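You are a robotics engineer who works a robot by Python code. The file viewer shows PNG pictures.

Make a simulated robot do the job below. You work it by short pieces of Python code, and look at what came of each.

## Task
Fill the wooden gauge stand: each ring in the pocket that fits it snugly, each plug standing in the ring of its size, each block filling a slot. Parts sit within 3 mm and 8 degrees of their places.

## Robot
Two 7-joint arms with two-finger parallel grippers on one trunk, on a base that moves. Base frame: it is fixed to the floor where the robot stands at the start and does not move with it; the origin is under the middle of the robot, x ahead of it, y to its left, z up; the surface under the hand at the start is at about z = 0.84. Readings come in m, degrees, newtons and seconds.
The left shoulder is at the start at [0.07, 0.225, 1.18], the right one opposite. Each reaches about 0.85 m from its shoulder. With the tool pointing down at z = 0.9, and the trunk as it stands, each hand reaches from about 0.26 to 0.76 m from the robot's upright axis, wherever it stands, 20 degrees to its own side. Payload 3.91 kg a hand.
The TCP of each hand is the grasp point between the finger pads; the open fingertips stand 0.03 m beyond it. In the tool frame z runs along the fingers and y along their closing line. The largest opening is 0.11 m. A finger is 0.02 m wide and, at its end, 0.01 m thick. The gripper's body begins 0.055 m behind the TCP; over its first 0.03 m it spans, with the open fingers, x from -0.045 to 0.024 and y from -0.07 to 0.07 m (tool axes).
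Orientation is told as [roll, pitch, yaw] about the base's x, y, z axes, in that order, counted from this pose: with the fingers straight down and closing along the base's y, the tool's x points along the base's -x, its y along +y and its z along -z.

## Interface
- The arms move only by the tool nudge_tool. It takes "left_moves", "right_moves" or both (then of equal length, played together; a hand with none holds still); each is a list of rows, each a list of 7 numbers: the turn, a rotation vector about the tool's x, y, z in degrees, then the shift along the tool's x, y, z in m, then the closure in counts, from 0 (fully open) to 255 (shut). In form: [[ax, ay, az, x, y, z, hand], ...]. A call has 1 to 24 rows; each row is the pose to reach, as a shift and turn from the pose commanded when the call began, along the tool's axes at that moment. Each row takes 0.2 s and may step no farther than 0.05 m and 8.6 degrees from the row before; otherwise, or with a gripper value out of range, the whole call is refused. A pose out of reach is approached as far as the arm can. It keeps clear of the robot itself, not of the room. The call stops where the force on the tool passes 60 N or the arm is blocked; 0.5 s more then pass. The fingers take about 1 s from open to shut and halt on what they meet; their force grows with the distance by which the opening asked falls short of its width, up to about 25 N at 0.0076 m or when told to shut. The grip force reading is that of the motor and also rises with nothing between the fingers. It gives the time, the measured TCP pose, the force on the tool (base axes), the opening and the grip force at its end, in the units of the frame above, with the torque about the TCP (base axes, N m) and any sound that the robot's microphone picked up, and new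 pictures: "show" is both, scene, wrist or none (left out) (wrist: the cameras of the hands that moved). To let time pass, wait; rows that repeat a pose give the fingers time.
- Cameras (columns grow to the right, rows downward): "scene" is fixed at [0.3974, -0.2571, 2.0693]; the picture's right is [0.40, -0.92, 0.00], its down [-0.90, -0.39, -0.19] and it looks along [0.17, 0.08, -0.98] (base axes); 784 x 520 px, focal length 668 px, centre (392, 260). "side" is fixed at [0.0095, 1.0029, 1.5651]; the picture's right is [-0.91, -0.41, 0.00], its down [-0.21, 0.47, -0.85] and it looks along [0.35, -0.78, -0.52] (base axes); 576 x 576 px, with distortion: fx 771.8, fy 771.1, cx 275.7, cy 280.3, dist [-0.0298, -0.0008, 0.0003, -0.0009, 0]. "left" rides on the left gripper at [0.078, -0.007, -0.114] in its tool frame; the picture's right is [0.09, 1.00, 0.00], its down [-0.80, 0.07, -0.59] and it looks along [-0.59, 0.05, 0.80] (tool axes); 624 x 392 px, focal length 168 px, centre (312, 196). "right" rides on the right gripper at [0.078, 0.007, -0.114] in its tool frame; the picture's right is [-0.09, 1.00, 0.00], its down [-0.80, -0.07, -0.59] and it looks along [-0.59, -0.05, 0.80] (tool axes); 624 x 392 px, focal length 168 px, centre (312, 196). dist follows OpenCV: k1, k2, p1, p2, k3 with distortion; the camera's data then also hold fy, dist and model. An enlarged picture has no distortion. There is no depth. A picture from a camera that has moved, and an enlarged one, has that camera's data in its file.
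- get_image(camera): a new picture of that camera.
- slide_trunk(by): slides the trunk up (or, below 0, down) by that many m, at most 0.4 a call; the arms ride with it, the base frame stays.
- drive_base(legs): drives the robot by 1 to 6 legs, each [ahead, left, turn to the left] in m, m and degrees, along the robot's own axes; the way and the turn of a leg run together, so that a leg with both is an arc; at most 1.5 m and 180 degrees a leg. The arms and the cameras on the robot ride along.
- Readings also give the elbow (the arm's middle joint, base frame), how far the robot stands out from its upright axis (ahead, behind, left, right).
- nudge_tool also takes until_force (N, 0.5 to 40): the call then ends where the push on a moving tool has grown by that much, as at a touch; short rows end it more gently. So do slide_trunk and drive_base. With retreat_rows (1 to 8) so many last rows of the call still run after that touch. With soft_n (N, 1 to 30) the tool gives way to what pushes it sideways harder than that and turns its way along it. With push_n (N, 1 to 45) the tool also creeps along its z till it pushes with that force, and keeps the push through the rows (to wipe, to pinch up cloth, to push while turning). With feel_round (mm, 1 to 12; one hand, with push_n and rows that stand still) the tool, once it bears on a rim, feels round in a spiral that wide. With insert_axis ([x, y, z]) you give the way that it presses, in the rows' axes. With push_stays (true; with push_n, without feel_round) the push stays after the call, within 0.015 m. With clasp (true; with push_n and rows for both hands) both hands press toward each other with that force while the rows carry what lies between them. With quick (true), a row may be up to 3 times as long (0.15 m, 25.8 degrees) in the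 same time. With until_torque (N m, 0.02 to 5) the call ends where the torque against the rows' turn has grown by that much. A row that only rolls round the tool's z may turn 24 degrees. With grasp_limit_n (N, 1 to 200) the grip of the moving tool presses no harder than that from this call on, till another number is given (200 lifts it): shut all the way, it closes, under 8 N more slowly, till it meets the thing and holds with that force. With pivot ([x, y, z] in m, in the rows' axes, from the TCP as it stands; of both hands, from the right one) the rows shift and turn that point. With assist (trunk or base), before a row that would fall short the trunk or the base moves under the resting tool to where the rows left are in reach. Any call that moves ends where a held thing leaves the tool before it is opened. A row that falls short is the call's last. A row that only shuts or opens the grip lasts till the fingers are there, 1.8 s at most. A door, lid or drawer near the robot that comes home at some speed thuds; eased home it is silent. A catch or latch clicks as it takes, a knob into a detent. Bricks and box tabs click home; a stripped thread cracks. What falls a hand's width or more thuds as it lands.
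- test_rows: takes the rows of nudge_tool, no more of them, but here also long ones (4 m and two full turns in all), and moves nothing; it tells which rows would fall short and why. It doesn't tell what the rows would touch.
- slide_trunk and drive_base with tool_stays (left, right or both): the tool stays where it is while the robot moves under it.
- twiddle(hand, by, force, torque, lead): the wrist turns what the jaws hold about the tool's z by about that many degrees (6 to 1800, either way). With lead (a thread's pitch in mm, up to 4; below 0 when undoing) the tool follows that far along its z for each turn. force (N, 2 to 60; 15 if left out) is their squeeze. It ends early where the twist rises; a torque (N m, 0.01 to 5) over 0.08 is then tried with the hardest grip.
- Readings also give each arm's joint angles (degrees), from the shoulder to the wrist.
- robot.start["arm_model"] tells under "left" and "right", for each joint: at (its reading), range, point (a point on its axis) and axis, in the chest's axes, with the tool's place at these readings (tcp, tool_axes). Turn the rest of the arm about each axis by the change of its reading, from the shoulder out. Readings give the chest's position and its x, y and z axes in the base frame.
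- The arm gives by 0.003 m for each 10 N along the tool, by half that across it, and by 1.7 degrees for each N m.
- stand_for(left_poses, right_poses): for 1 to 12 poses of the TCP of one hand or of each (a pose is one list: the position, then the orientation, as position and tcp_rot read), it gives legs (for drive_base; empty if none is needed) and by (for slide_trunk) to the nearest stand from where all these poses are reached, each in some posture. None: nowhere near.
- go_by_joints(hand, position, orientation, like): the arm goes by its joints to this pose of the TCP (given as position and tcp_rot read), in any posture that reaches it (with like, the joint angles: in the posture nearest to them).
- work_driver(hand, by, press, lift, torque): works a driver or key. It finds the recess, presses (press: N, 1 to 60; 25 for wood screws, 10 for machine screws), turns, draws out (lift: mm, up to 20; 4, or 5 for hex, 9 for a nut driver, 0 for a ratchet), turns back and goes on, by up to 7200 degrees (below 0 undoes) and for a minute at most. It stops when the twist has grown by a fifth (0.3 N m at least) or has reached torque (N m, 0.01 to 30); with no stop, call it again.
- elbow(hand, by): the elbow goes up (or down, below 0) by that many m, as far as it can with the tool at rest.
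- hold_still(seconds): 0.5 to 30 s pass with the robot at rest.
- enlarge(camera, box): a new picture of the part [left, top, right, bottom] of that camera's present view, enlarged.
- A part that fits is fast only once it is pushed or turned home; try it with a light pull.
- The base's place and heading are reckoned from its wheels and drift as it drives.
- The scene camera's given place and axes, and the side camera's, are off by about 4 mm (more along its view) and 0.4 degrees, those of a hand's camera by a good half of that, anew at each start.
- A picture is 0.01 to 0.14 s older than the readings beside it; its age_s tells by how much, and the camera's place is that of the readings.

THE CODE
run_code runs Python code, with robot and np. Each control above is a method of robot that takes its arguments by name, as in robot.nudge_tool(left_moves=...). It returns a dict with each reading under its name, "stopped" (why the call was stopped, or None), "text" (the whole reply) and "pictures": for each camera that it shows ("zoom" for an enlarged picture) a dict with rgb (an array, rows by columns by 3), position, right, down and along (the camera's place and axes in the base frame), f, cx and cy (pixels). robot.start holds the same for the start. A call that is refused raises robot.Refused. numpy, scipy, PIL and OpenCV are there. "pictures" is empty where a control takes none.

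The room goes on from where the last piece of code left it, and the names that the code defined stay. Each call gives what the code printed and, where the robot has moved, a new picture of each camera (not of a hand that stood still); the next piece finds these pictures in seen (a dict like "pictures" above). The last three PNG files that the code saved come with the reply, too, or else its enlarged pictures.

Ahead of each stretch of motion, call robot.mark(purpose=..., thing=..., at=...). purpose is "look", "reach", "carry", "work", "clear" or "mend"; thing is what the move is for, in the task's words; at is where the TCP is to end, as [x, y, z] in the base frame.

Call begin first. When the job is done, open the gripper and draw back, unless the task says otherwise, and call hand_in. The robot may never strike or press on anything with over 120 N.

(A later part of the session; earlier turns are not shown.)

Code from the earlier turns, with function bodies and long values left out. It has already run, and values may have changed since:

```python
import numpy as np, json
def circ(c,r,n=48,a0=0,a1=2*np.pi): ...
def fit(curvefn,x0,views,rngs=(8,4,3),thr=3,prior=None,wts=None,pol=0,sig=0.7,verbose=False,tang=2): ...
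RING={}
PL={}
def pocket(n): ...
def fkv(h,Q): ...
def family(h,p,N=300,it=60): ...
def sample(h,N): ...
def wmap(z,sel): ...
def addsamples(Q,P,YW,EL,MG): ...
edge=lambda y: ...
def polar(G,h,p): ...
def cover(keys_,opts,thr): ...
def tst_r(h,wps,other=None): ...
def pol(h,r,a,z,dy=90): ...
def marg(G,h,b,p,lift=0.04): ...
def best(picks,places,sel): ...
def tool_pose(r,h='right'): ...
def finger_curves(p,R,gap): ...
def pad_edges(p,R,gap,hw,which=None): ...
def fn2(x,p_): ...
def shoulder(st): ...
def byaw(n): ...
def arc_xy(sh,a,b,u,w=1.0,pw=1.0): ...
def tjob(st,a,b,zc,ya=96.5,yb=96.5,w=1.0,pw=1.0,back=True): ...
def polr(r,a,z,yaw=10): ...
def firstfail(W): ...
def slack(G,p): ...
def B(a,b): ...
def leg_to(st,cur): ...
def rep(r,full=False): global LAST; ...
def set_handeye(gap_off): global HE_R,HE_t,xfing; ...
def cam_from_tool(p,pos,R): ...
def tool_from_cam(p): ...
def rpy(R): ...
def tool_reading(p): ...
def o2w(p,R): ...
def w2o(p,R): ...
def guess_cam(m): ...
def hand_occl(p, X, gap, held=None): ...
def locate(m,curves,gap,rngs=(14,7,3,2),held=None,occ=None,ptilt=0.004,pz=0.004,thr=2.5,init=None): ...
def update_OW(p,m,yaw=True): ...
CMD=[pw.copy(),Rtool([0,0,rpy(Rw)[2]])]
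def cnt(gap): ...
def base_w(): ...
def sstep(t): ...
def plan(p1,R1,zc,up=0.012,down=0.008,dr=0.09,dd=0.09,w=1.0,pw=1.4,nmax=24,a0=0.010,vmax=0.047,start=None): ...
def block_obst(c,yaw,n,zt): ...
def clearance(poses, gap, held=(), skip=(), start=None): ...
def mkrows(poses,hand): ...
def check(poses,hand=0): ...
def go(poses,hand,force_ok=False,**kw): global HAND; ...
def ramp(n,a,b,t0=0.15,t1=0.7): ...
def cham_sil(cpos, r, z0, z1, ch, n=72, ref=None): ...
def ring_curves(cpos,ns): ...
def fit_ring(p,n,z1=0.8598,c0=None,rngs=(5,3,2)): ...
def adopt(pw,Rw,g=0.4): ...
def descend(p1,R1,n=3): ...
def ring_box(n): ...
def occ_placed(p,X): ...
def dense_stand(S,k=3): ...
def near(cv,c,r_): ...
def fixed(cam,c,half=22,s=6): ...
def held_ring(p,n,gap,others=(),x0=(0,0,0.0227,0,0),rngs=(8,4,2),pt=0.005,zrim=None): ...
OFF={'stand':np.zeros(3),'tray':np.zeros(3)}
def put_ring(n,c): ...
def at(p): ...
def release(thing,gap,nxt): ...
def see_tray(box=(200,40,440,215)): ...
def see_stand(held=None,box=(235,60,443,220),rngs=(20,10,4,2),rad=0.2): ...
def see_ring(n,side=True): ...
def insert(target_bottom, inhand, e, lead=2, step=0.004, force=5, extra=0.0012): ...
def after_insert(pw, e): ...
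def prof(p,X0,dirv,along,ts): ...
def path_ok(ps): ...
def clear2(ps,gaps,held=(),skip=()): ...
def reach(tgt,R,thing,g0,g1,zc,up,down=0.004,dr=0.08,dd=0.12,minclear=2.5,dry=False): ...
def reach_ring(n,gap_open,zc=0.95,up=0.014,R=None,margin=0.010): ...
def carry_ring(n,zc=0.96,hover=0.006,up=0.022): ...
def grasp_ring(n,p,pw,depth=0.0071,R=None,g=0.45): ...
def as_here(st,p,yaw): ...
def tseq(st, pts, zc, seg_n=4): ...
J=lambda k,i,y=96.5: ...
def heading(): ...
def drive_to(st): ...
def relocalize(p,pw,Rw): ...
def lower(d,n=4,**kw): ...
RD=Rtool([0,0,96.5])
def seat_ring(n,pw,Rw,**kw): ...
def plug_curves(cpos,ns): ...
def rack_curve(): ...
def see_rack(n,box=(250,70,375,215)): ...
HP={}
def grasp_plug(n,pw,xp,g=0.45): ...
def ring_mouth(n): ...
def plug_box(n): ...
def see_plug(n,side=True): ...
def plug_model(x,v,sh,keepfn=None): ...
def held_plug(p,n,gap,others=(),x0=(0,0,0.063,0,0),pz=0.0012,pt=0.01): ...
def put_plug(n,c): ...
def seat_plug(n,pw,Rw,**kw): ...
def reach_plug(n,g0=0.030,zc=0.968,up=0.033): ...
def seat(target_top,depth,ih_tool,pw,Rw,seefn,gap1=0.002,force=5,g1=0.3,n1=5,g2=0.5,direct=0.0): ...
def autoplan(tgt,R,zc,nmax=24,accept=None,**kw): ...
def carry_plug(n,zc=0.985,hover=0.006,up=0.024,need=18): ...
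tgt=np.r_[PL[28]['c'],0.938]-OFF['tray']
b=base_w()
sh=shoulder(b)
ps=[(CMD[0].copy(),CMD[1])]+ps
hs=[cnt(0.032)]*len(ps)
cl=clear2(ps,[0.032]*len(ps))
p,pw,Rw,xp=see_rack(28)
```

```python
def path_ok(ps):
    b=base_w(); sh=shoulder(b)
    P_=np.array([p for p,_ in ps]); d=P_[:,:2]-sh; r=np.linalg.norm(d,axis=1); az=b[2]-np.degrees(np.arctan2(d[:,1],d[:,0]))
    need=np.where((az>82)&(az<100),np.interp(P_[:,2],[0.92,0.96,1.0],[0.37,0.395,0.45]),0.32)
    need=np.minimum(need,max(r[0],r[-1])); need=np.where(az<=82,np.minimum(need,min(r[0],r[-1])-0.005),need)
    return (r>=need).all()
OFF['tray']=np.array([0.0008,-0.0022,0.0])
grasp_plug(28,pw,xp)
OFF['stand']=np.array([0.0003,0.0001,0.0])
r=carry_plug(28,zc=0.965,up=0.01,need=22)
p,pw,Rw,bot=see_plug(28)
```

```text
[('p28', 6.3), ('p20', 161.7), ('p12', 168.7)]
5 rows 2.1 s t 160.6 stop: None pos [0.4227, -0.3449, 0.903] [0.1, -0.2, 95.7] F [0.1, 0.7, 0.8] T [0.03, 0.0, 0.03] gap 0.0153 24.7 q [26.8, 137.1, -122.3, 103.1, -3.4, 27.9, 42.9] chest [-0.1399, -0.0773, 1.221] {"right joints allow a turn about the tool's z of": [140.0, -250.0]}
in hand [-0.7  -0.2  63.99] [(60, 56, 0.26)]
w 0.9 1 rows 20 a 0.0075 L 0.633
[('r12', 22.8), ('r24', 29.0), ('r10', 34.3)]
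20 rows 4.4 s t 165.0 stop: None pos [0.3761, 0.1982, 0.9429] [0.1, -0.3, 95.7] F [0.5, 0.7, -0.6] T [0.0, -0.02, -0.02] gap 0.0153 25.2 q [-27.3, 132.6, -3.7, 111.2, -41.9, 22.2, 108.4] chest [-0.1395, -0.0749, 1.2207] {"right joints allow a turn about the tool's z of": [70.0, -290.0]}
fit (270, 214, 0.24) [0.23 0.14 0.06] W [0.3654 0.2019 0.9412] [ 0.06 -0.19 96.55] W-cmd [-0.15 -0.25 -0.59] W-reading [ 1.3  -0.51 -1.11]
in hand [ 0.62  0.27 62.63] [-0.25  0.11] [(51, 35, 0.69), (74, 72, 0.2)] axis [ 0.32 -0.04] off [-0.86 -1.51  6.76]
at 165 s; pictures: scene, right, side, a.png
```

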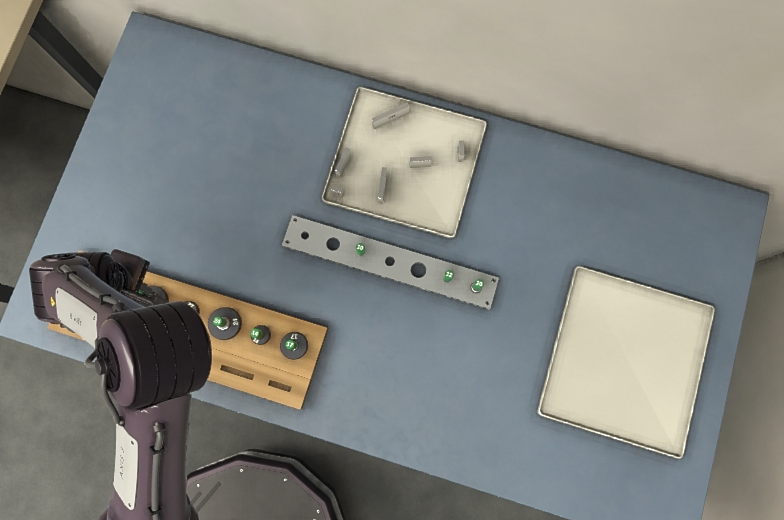

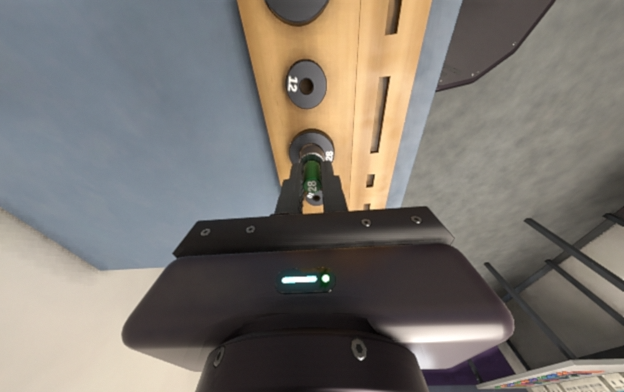

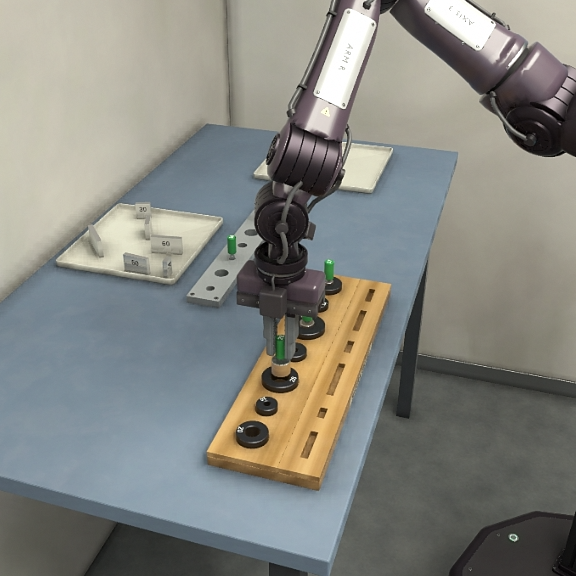

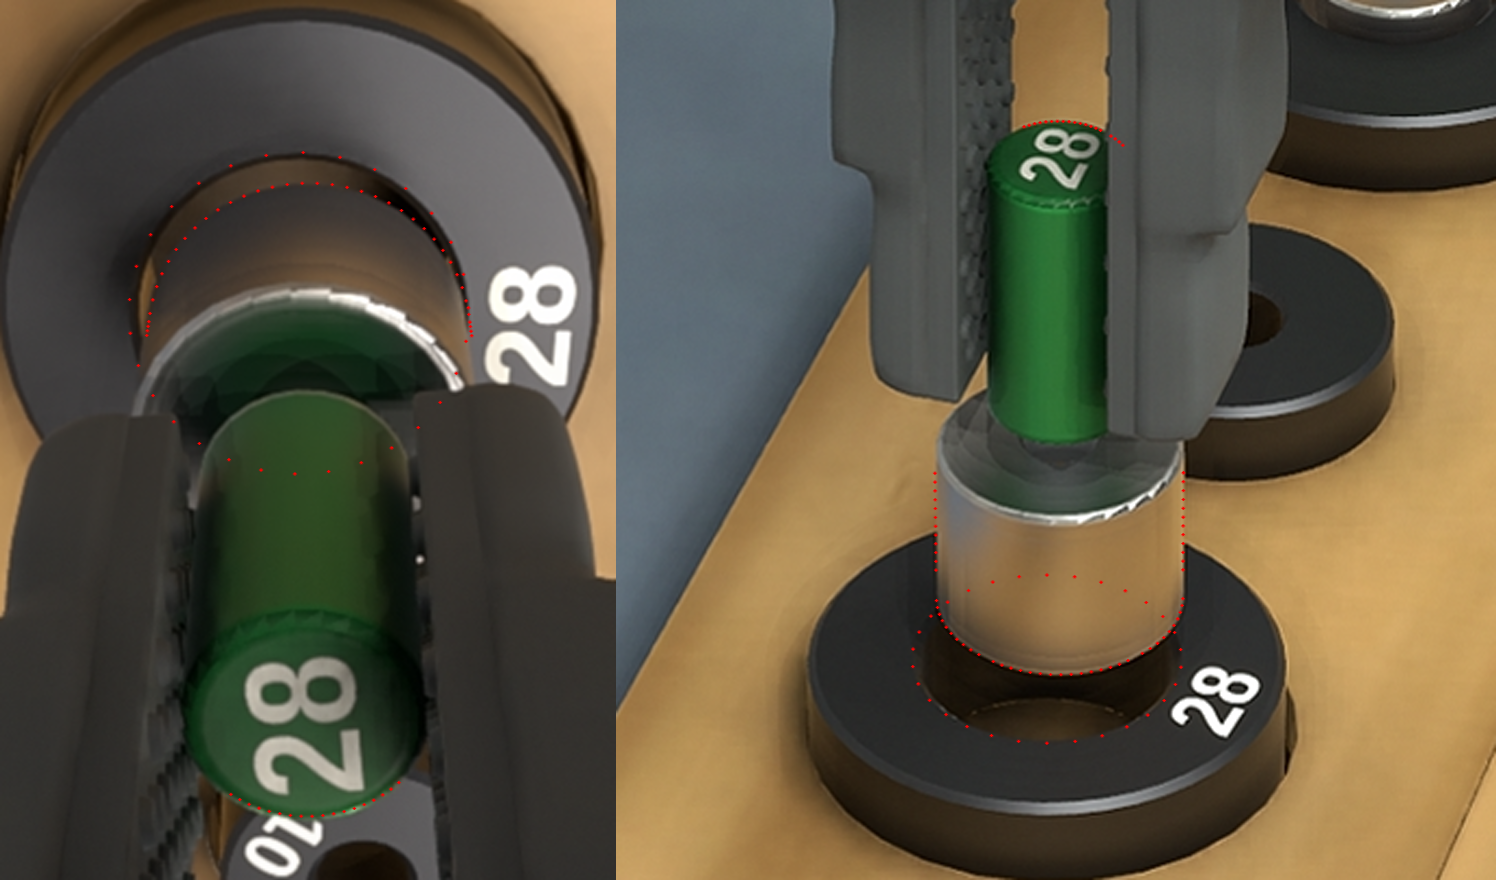

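```python
p,pw,Rw,bot=seat_plug(28,pw,Rw,n1=4,g1=0.4)
```

```text
4 rows 1.2 s t 166.2 stop: None pos [0.3774, 0.1984, 0.9385] [0.1, -0.2, 95.7] F [-0.6, 0.1, -0.2] T [-0.03, 0.0, 0.0] gap 0.0153 25.1 q [-28.6, 132.5, -3.1, 110.6, -41.6, 21.8, 108.4] chest [-0.1397, -0.0748, 1.2207] {"right joints allow a turn about the tool's z of": [70.0, -290.0]}
fit (266, 212, 0.24) [0.22 0.13 0.06] W [0.3661 0.2036 0.9364] [-0.01 -0.18 96.55] W-cmd [-0.01  0.16 -0.65] W-reading [ 1.15 -0.65 -0.38]
at rim off [-0.05  0.2   1.94]
7 rows 1.7 s t 167.9 stop: None pos [0.3787, 0.198, 0.9177] [0.1, -0.2, 95.7] F [0.3, 0.3, -0.7] T [-0.02, 0.02, 0.03] gap 0.0153 24.8 q [-32.6, 132.3, -2.7, 109.7, -39.0, 19.9, 108.8] chest [-0.1399, -0.0749, 1.222] {"right joints allow a turn about the tool's z of": [70.0, -290.0]}
fit (257, 192, 0.19) [0.19 0.1  0.05] W [0.3666 0.2029 0.9167] [ 0.01 -0.13 96.56] W-cmd [ 0.48 -0.38  0.8 ] W-reading [ 1.29  0.14 -0.52]
seated off [  0.4   -0.49 -17.76]
at 168 s; pictures: scene, right, side, a.png
```

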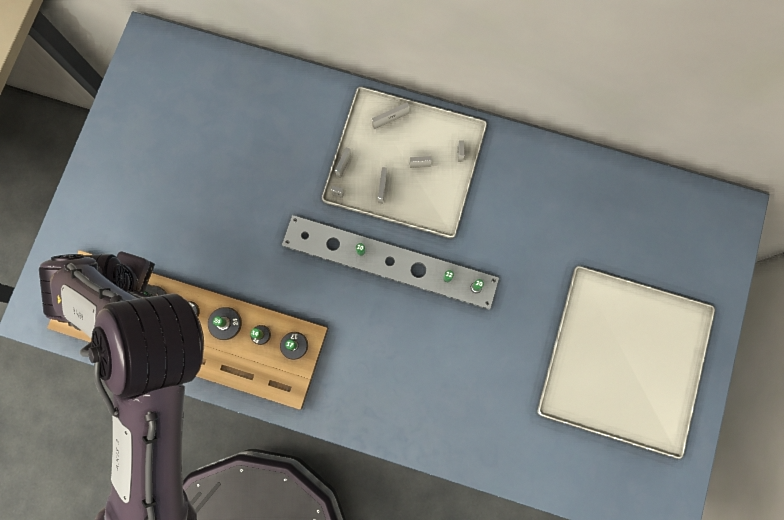

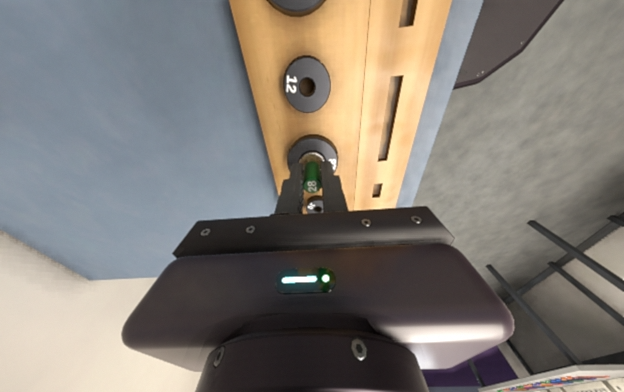

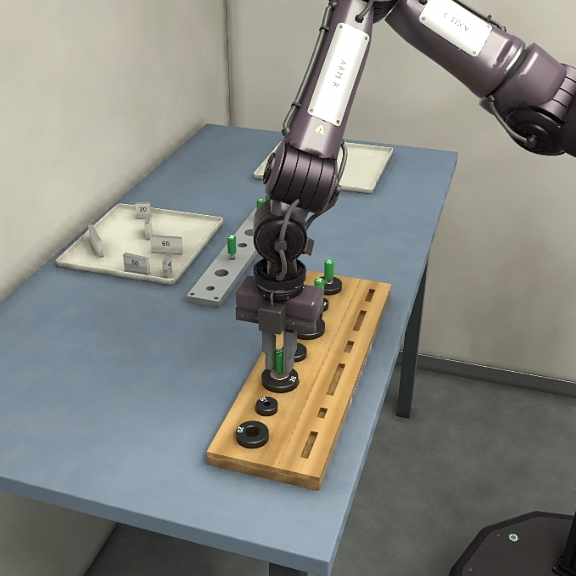

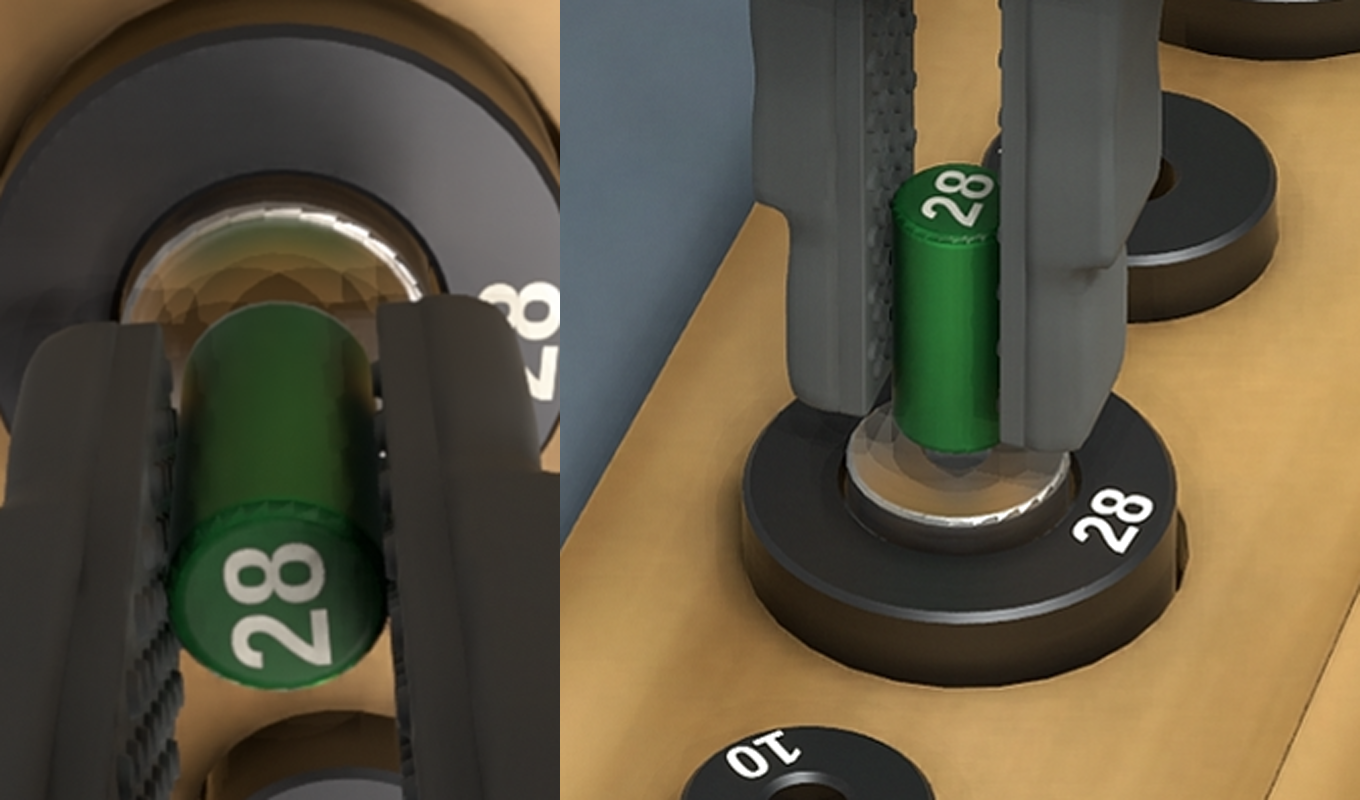

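```python
OFF['tray']=np.array([0.0006,-0.0012,-0.0007])
r=reach_plug(10,g0=0.031)
p,pw,Rw,xp=see_rack(10)
grasp_plug(10,pw,xp)
r=carry_plug(10,zc=0.98,need=22)
p,pw,Rw,bot=see_plug(10)
```

```text
w 0.0 1 rows 15 a 0.01 L 0.437
[('p28', 6.1), ('p10', 10.7), ('r28', 13.9), ('p24', 37.7)]
16 rows 3.8 s t 171.7 stop: None pos [0.6063, -0.1095, 0.9392] [0.2, -0.2, 95.8] F [0.4, 0.1, 1.0] T [-0.01, 0.0, -0.04] gap 0.0314 0.1 q [3.3, 122.5, -67.3, 81.7, -29.2, 40.0, 60.8] chest [-0.1401, -0.0761, 1.2207] {"right joints allow a turn about the tool's z of": [140.0, -290.0]}
fit (119, 117, 0.09) W [ 0.6001 -0.1027  0.9377] [ 0.12 -0.16 96.59] W-cmd [ 1.08 -0.5  -0.97] W-reading [ 1.46 -0.13 -0.48]
plug [ 0.5995 -0.1033  0.8978] [-0.06  0.12] [(80, 77, 0.22)]
[('p10', 6.3), ('b60', 68.2), ('b20', 82.4)]
5 rows 1.9 s t 173.6 stop: None pos [0.6066, -0.1103, 0.9045] [0.3, -0.2, 95.8] F [0.5, -0.4, 0.0] T [-0.02, -0.01, -0.01] gap 0.015 24.9 q [2.6, 117.6, -67.5, 79.5, -28.2, 37.1, 60.7] chest [-0.14, -0.0761, 1.2207] {"right joints allow a turn about the tool's z of": [130.0, -290.0]}
in hand [-0.83 -0.09 64.81] [(58, 51, 0.16)]
w 0.45 1 rows 17 a 0.0075 L 0.513
[('p28', 24.0), ('r28', 26.3), ('r20', 33.3)]
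17 rows 4.0 s t 177.6 stop: None pos [0.369, 0.2586, 0.9459] [0.3, -0.2, 95.7] F [-1.2, -0.2, -0.1] T [0.01, -0.03, -0.03] gap 0.015 24.8 q [-40.4, 132.9, 13.5, 101.2, -49.2, 24.3, 108.7] chest [-0.1396, -0.0744, 1.2206] {"right joints allow a turn about the tool's z of": [70.0, -290.0]}
fit (296, 243, 0.21) [0.23 0.12 0.05] W [0.3568 0.2628 0.9434] [ 0.33 -0.13 96.59] W-cmd [-0.74 -1.48  0.14] W-reading [ 1.43  1.15 -1.08]
in hand [ 0.36  0.14 63.48] [-0.01  0.41] [(75, 68, 0.17), (70, 70, 0.32)] axis [0.31 0.32] off [-1.53 -2.37  8.11]
at 178 s; pictures: scene, right, side, a.png
```

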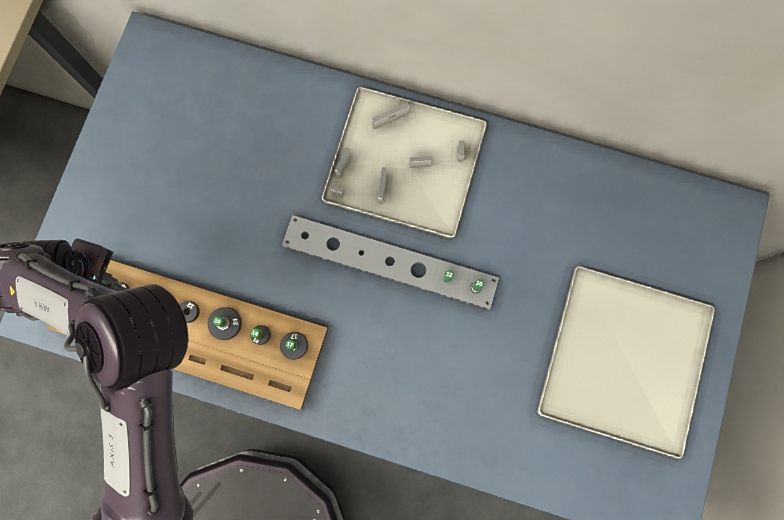

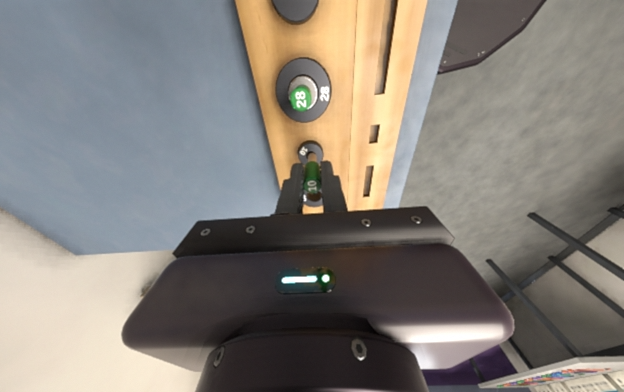

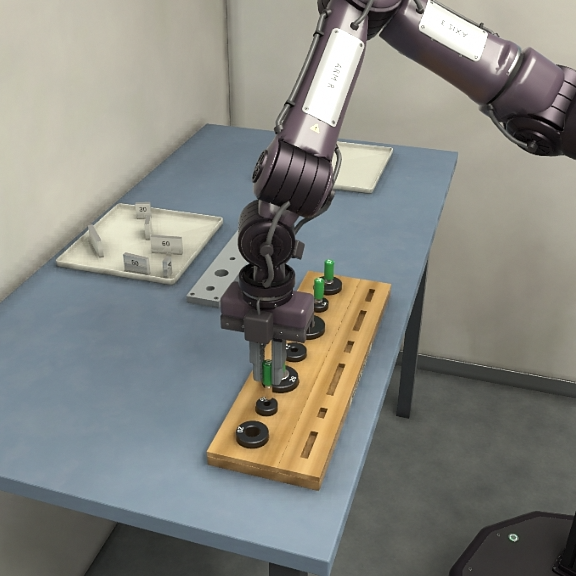

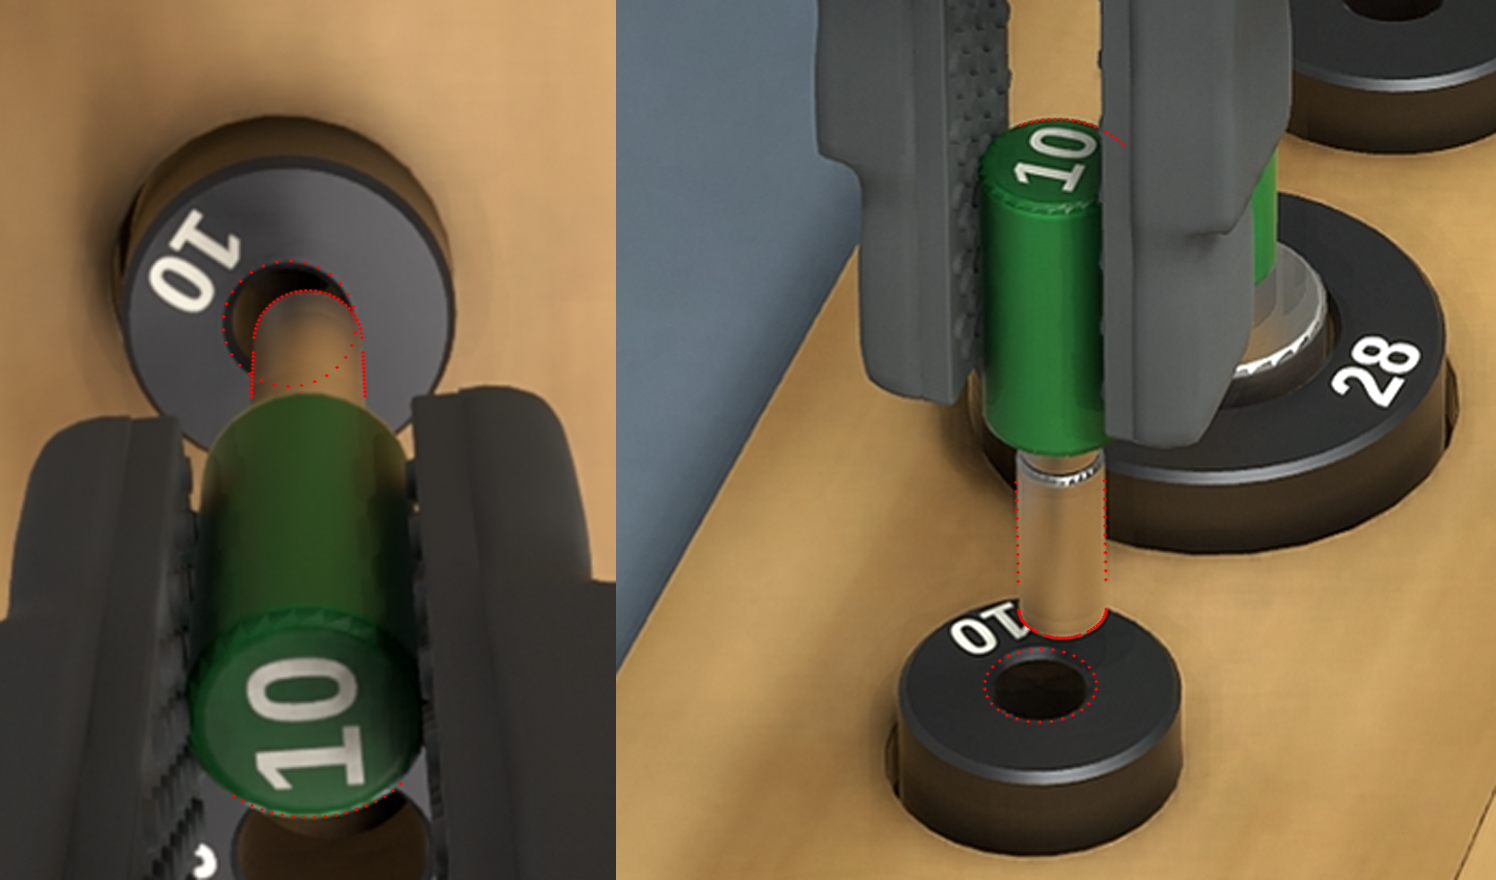

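```python
p,pw,Rw,bot=seat_plug(10,pw,Rw,n1=5,g1=0.35)
```

```text
5 rows 1.1 s t 178.7 stop: None pos [0.3716, 0.2608, 0.9406] [0.3, -0.2, 95.8] F [0.6, -0.3, -0.5] T [0.01, -0.03, -0.01] gap 0.015 25.1 q [-41.7, 133.1, 13.8, 100.3, -48.6, 24.2, 108.7] chest [-0.1395, -0.0743, 1.2206] {"right joints allow a turn about the tool's z of": [70.0, -290.0]}
fit (289, 239, 0.21) [0.22 0.12 0.05] W [0.3587 0.265  0.9385] [ 0.33 -0.11 96.61] W-cmd [ 0.33 -0.83  0.84] W-reading [ 1.51 -1.69 -0.49]
at rim off [ 0.39 -0.2   3.21]
8 rows 2.4 s t 181.1 stop: stopped in row 8 (right hand): the force on the tool changed by as much as was asked; the commanded pose now lies on the row's line, as far along as the tool got pos [0.3716, 0.2609, 0.9181] [0.3, -0.2, 95.8] F [-0.3, 0.7, 0.7] T [0.0, -0.02, 0.0] gap 0.015 25.1 q [-45.4, 133.1, 14.5, 99.4, -46.5, 22.4, 109.1] chest [-0.1396, -0.0745, 1.2206] {"right joints allow a turn about the tool's z of": [70.0, -290.0], 'stopped in row 8 (right hand)': "the force on the tool changed by as much as was asked; the commanded pose now lies on the row's line, as far along as the tool got"}
fit (261, 212, 0.18) [0.18 0.11 0.05] W [0.3578 0.2655 0.9176] [ 0.24 -0.15 96.6 ] W-cmd [-0.31 -0.45  2.37] W-reading [ 0.72  0.17 -0.66]
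seated off [ -0.35   0.34 -17.68]
at 181 s; pictures: scene, right, side, a.png
```

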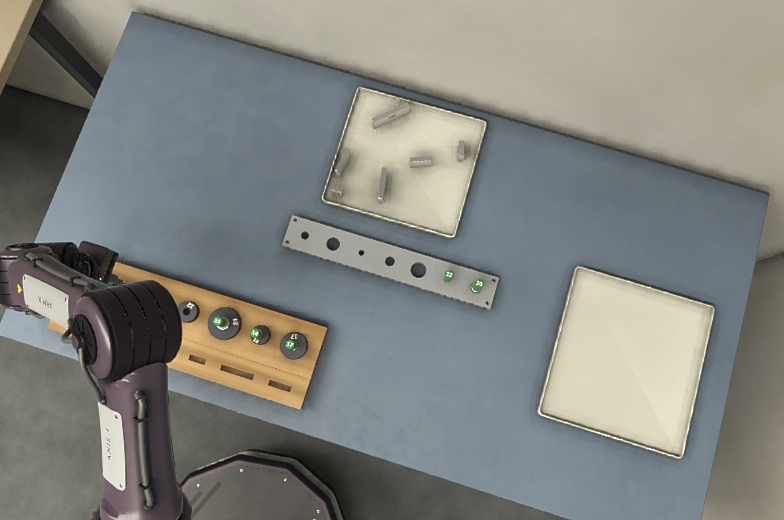

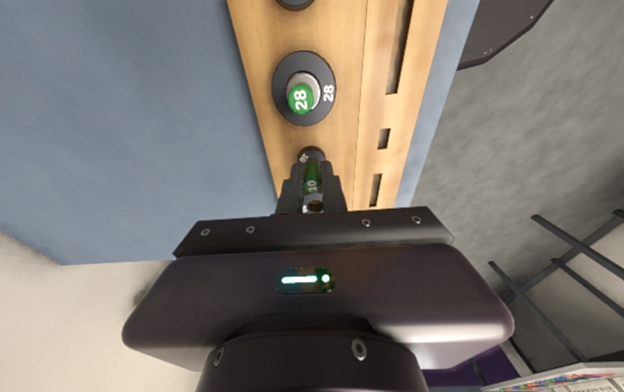

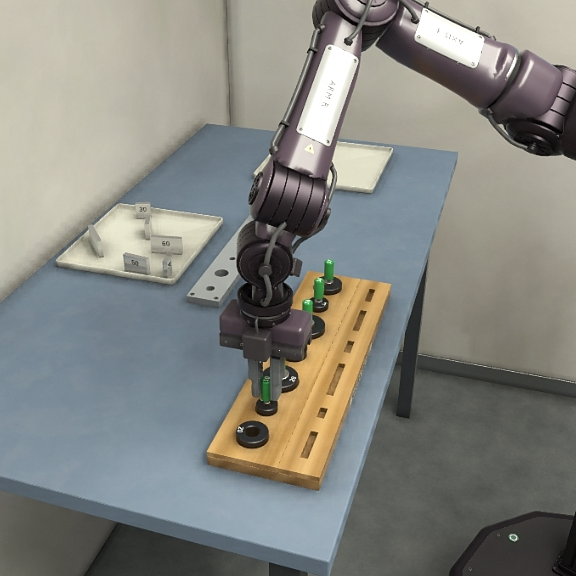

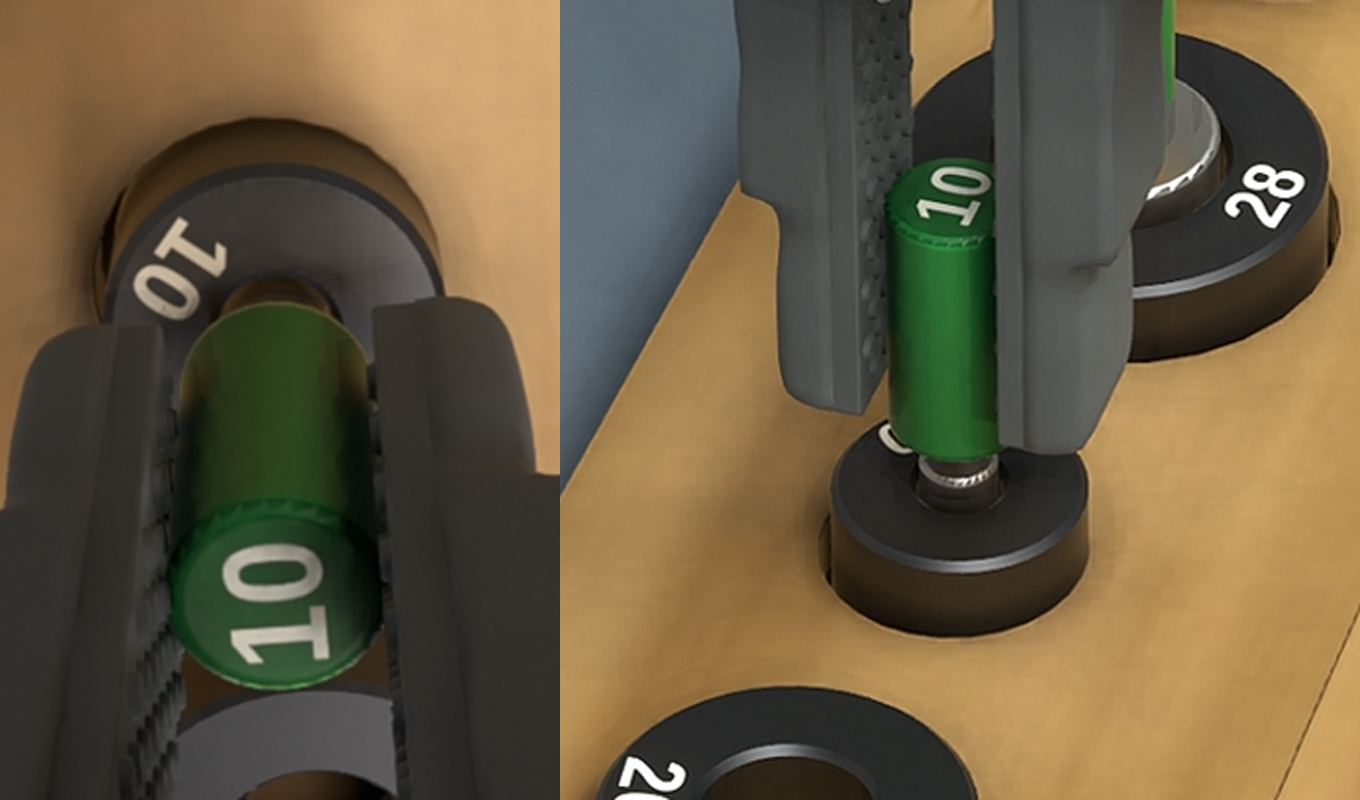

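```python
def scene_ring(n):
    c0=RING[n]['placed']; msc=fixed('scene',np.r_[c0,0.87],24)
    def fn(x,p_):
        X,T=cham_sil(p_['position']-np.r_[c0,0],RING[n]['d']/2,0.8618,0.8718,0.0008,90); k=X[:,2]>0.866
        X2,T2=circ((0,0,0.8718),n/2000+0.0008,30); return np.r_[X[k],X2]+[x[0],x[1],0],np.r_[T[k],T2]
    x,info=fit(fn,c0,[msc],(3,2)); print('ring',n,((x-pocket(n)[:2])*1000).round(2),'was',((c0-pocket(n)[:2])*1000).round(2),info)
    if info[0][1]>55: put_ring(n,x)
OFF['tray']=np.array([0.001,-0.002,-0.001])
r=reach_plug(20,g0=0.031)
scene_ring(20); scene_ring(12)
p,pw,Rw,xp=see_rack(20)
grasp_plug(20,pw,xp); HP[20][:3]+=[0.0009,0.0001,-0.001]
r=carry_plug(20,zc=0.98,need=17)
p,pw,Rw,bot=see_plug(20)
```

```text
w 0.0 1 rows 20 a 0.01 L 0.695
[('p10', 5.5), ('p20', 11.0), ('r10', 14.8), ('p28', 21.8)]
21 rows 4.8 s t 185.9 stop: None pos [0.6294, -0.3287, 0.9397] [-0.2, -0.1, 96.0] F [-0.4, 0.0, 0.3] T [0.01, -0.03, 0.01] gap 0.0318 0.1 q [29.6, 115.3, -108.6, 56.3, -21.2, 54.0, 41.9] chest [-0.1389, -0.0775, 1.221] {"right joints allow a turn about the tool's z of": [190.0, -290.0]}
ring 20 [-0.05  0.2 ] was [-0.07  0.35] [(74, 74, 0.11)]
ring 12 [-0.86  0.83] was [-0.87  0.82] [(71, 71, 0.08)]
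fit (130, 128, 0.16) W [ 0.626  -0.3212  0.9377] [-0.04 -0.16 96.8 ] W-cmd [ 2.54 -0.95 -1.26] W-reading [ 2.53 -0.31  0.41]
plug [ 0.6245 -0.3221  0.8978] [-0.02  0.11] [(80, 80, 0.12)]
[('p20', 5.6), ('p12', 38.0), ('b30', 210.1)]
5 rows 2.0 s t 187.9 stop: None pos [0.6275, -0.3309, 0.9045] [-0.1, 0.0, 96.0] F [-0.3, -0.1, 0.0] T [-0.04, -0.02, -0.02] gap 0.015 25.1 q [35.4, 111.5, -114.9, 54.1, -19.2, 51.9, 42.9] chest [-0.1388, -0.0776, 1.221] {"right joints allow a turn about the tool's z of": [190.0, -290.0]}
in hand [-1.26 -0.07 65.36] [(58, 49, 0.25)]
Traceback (most recent call last):
  File "code82", line 14, in <module>
    r=carry_plug(20,zc=0.98,need=17)
  File "code75", line 14, in carry_plug
    ps=autoplan(tgt,RD,zc,accept=lambda ps:cf(ps)[0][1]>need,up=up,down=0.008,dr=0.07,dd=0.07,a0=0.0075); print(cf(ps))
  File "code75", line 10, in autoplan
    raise RuntimeError('no path: %s'%last)
RuntimeError: no path: right hand would fall short: row 6, 7, 8, 9, 10, 11, 12, 13, 14, 15, 16, 17, 18 (row 6: joint 1 at its end (1 is at the shoulder); short by 0.009 m and 0.0 degrees; another posture of the arm reaches the last pose; with assist the robot looks for a place from which the rows are in reach)
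at 188 s; pictures: scene, right, side, a.png
```

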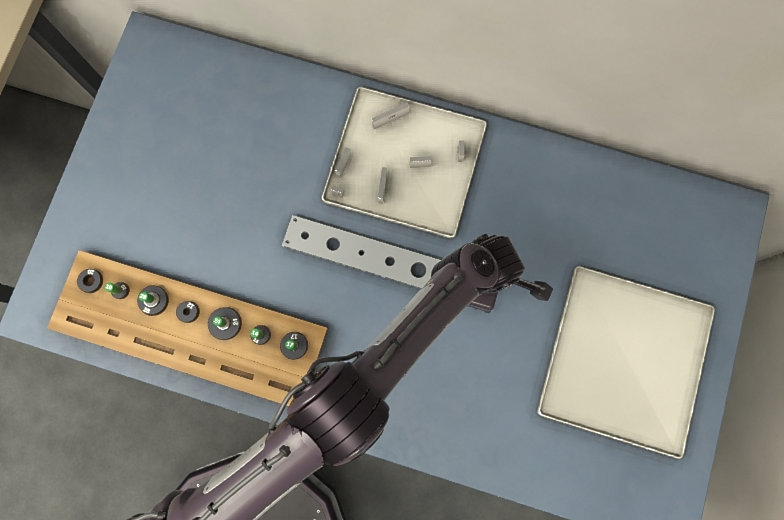

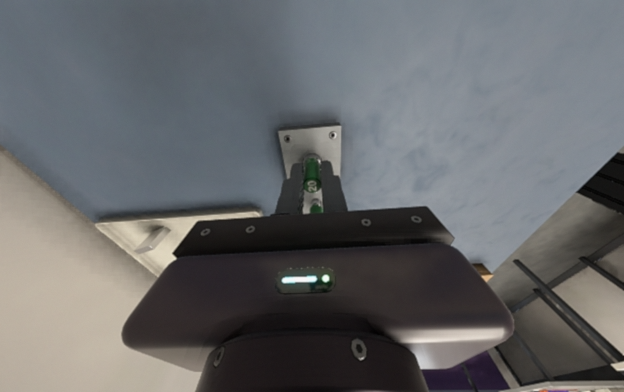

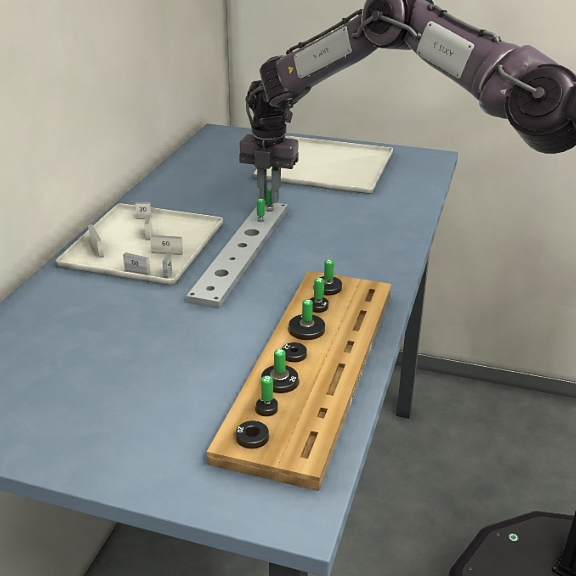

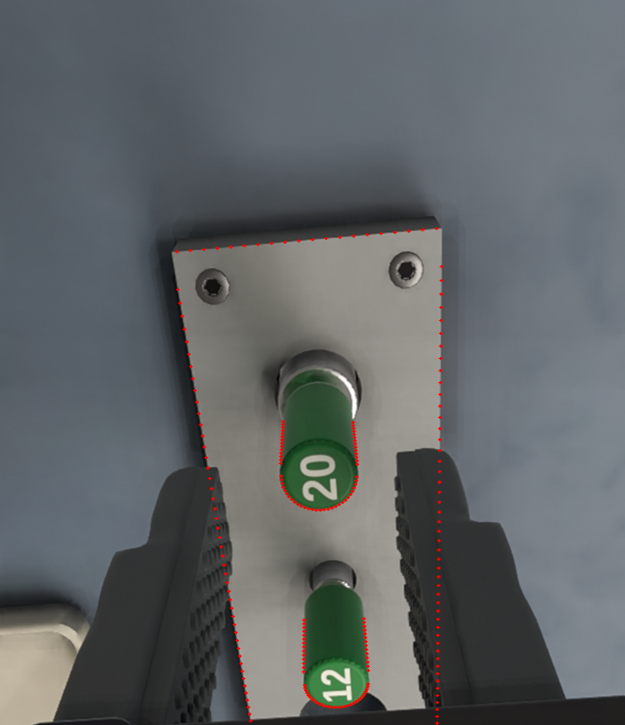

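```python
def carry_plug(n,zc=0.985,hover=0.006,up=0.024,need=18,dr=0.07,dd=0.07,down=0.008,dry=False):
    x=HP[n]; tgt=ring_mouth(n)+[0,0,hover]-RD@x[:3]-OFF['stand']
    cf=lambda ps:clearance(ps,0.016,[(0,0,n/2000,x[2]),(0,0,0.008,x[2]-0.028)],skip=['r%d'%n])
    def acc(ps):
        c=cf(ps)
        if dry: print('   ',len(ps),c)
        return c[0][1]>need
    ps=autoplan(tgt,RD,zc,accept=acc,up=up,down=down,dr=dr,dd=dd,a0=0.0075); print(cf(ps))
    if dry: return
    robot.mark(purpose='carry',thing='plug %d'%n,at=at(tgt-[0,0,hover+0.018]))
    return go(ps,255)
carry_plug(20,zc=0.995,up=0.05,dr=0.06,dd=0.05,down=0.015,need=17,dry=True)
r=carry_plug(20,zc=0.995,up=0.05,dr=0.06,dd=0.05,down=0.015,need=17)
p,pw,Rw,bot=see_plug(20)
```

```text
24 [('p10', 13.8), ('p28', 16.6), ('p12', 19.7)]
    24 [('p10', 14.6), ('p12', 19.2), ('r10', 31.5)]
    24 [('p10', 15.7), ('p12', 18.5), ('r10', 31.7)]
    24 [('p12', 18.9), ('p10', 20.8), ('r10', 32.1)]
w 0.6 1 rows 24 a 0.0081 L 0.828
[('p12', 18.9), ('p10', 20.8), ('r10', 32.1)]
w 0.6 1 rows 24 a 0.0081 L 0.828
[('p12', 18.9), ('p10', 20.8), ('r10', 32.1)]
24 rows 5.2 s t 193.1 stop: None pos [0.3642, 0.3188, 0.941] [0.1, -0.3, 96.0] F [0.4, 0.1, -0.1] T [0.04, 0.02, 0.02] gap 0.015 25.4 q [-51.4, 139.4, 22.5, 89.6, -49.6, 28.3, 109.7] chest [-0.1413, -0.0741, 1.2199] {"right joints allow a turn about the tool's z of": [70.0, -290.0]}
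fit (260, 233, 0.19) [0.19 0.13 0.05] W [0.3519 0.3224 0.9403] [ 0.09 -0.26 96.7 ] W-cmd [-0.09 -1.53 -1.06] W-reading [ 1.98 -0.03 -0.16]
in hand [-0.77  0.12 64.67] [-0.18 -0.09] [(53, 49, 0.24), (71, 70, 0.26)] axis [ 0.31 -0.32] off [-0.24 -0.28  3.79]
at 193 s; pictures: scene, right, side, a.png
```

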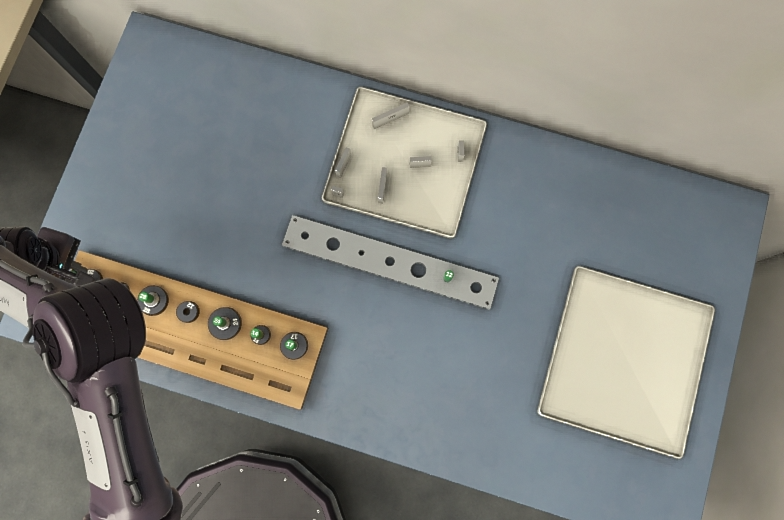

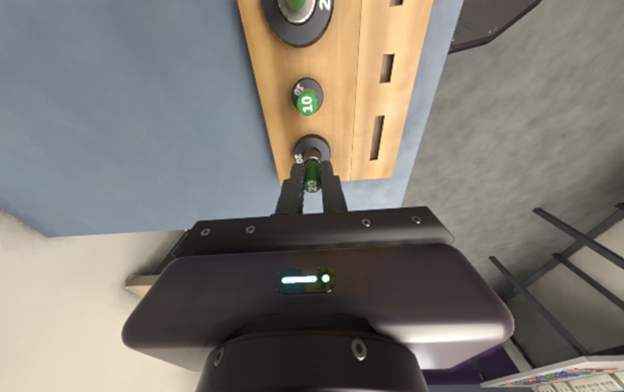

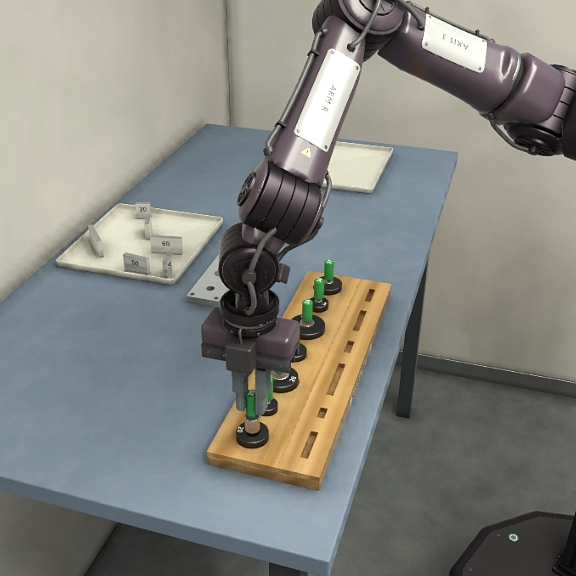

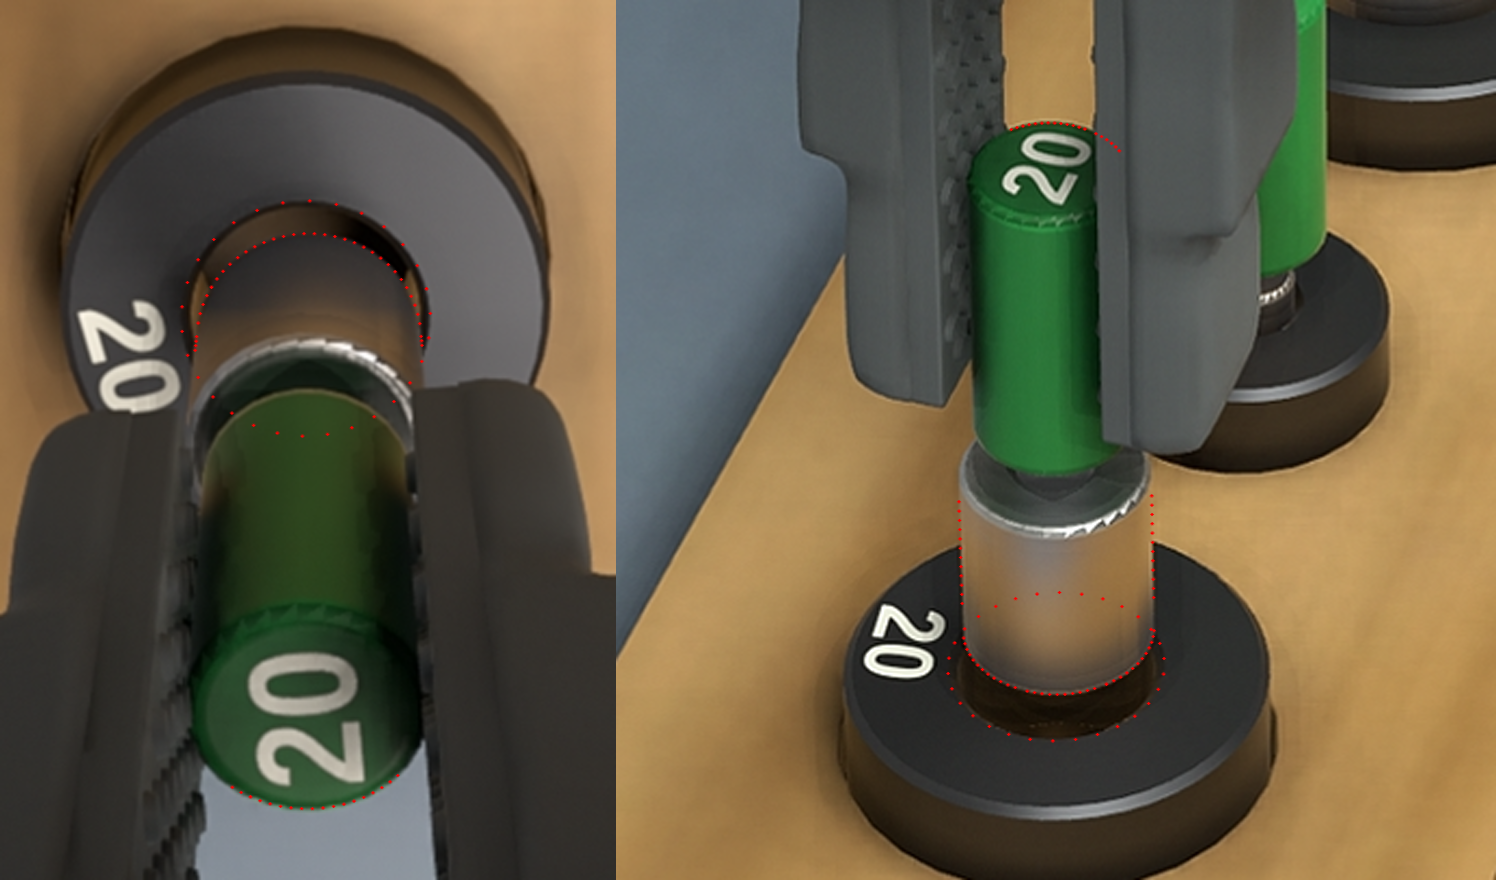

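```python
p,pw,Rw,bot=seat_plug(20,pw,Rw,direct=0.0013)
```

```text
8 rows 1.9 s t 195.0 stop: None pos [0.365, 0.3185, 0.9196] [0.1, -0.2, 96.0] F [0.0, -1.6, 2.2] T [-0.07, -0.01, 0.01] gap 0.015 24.4 q [-54.8, 139.5, 22.9, 88.5, -47.6, 26.9, 110.1] chest [-0.1413, -0.0743, 1.2202] {"right joints allow a turn about the tool's z of": [70.0, -290.0]}
fit (244, 230, 0.16) [0.14 0.1  0.04] W [0.3521 0.3223 0.9188] [ 0.01 -0.18 96.65] W-cmd [-0.14 -1.37  2.42] W-reading [ 1.15  0.53 -0.75]
seated off [  0.07  -0.41 -17.62]
at 195 s; pictures: scene, right, side, a.png
```

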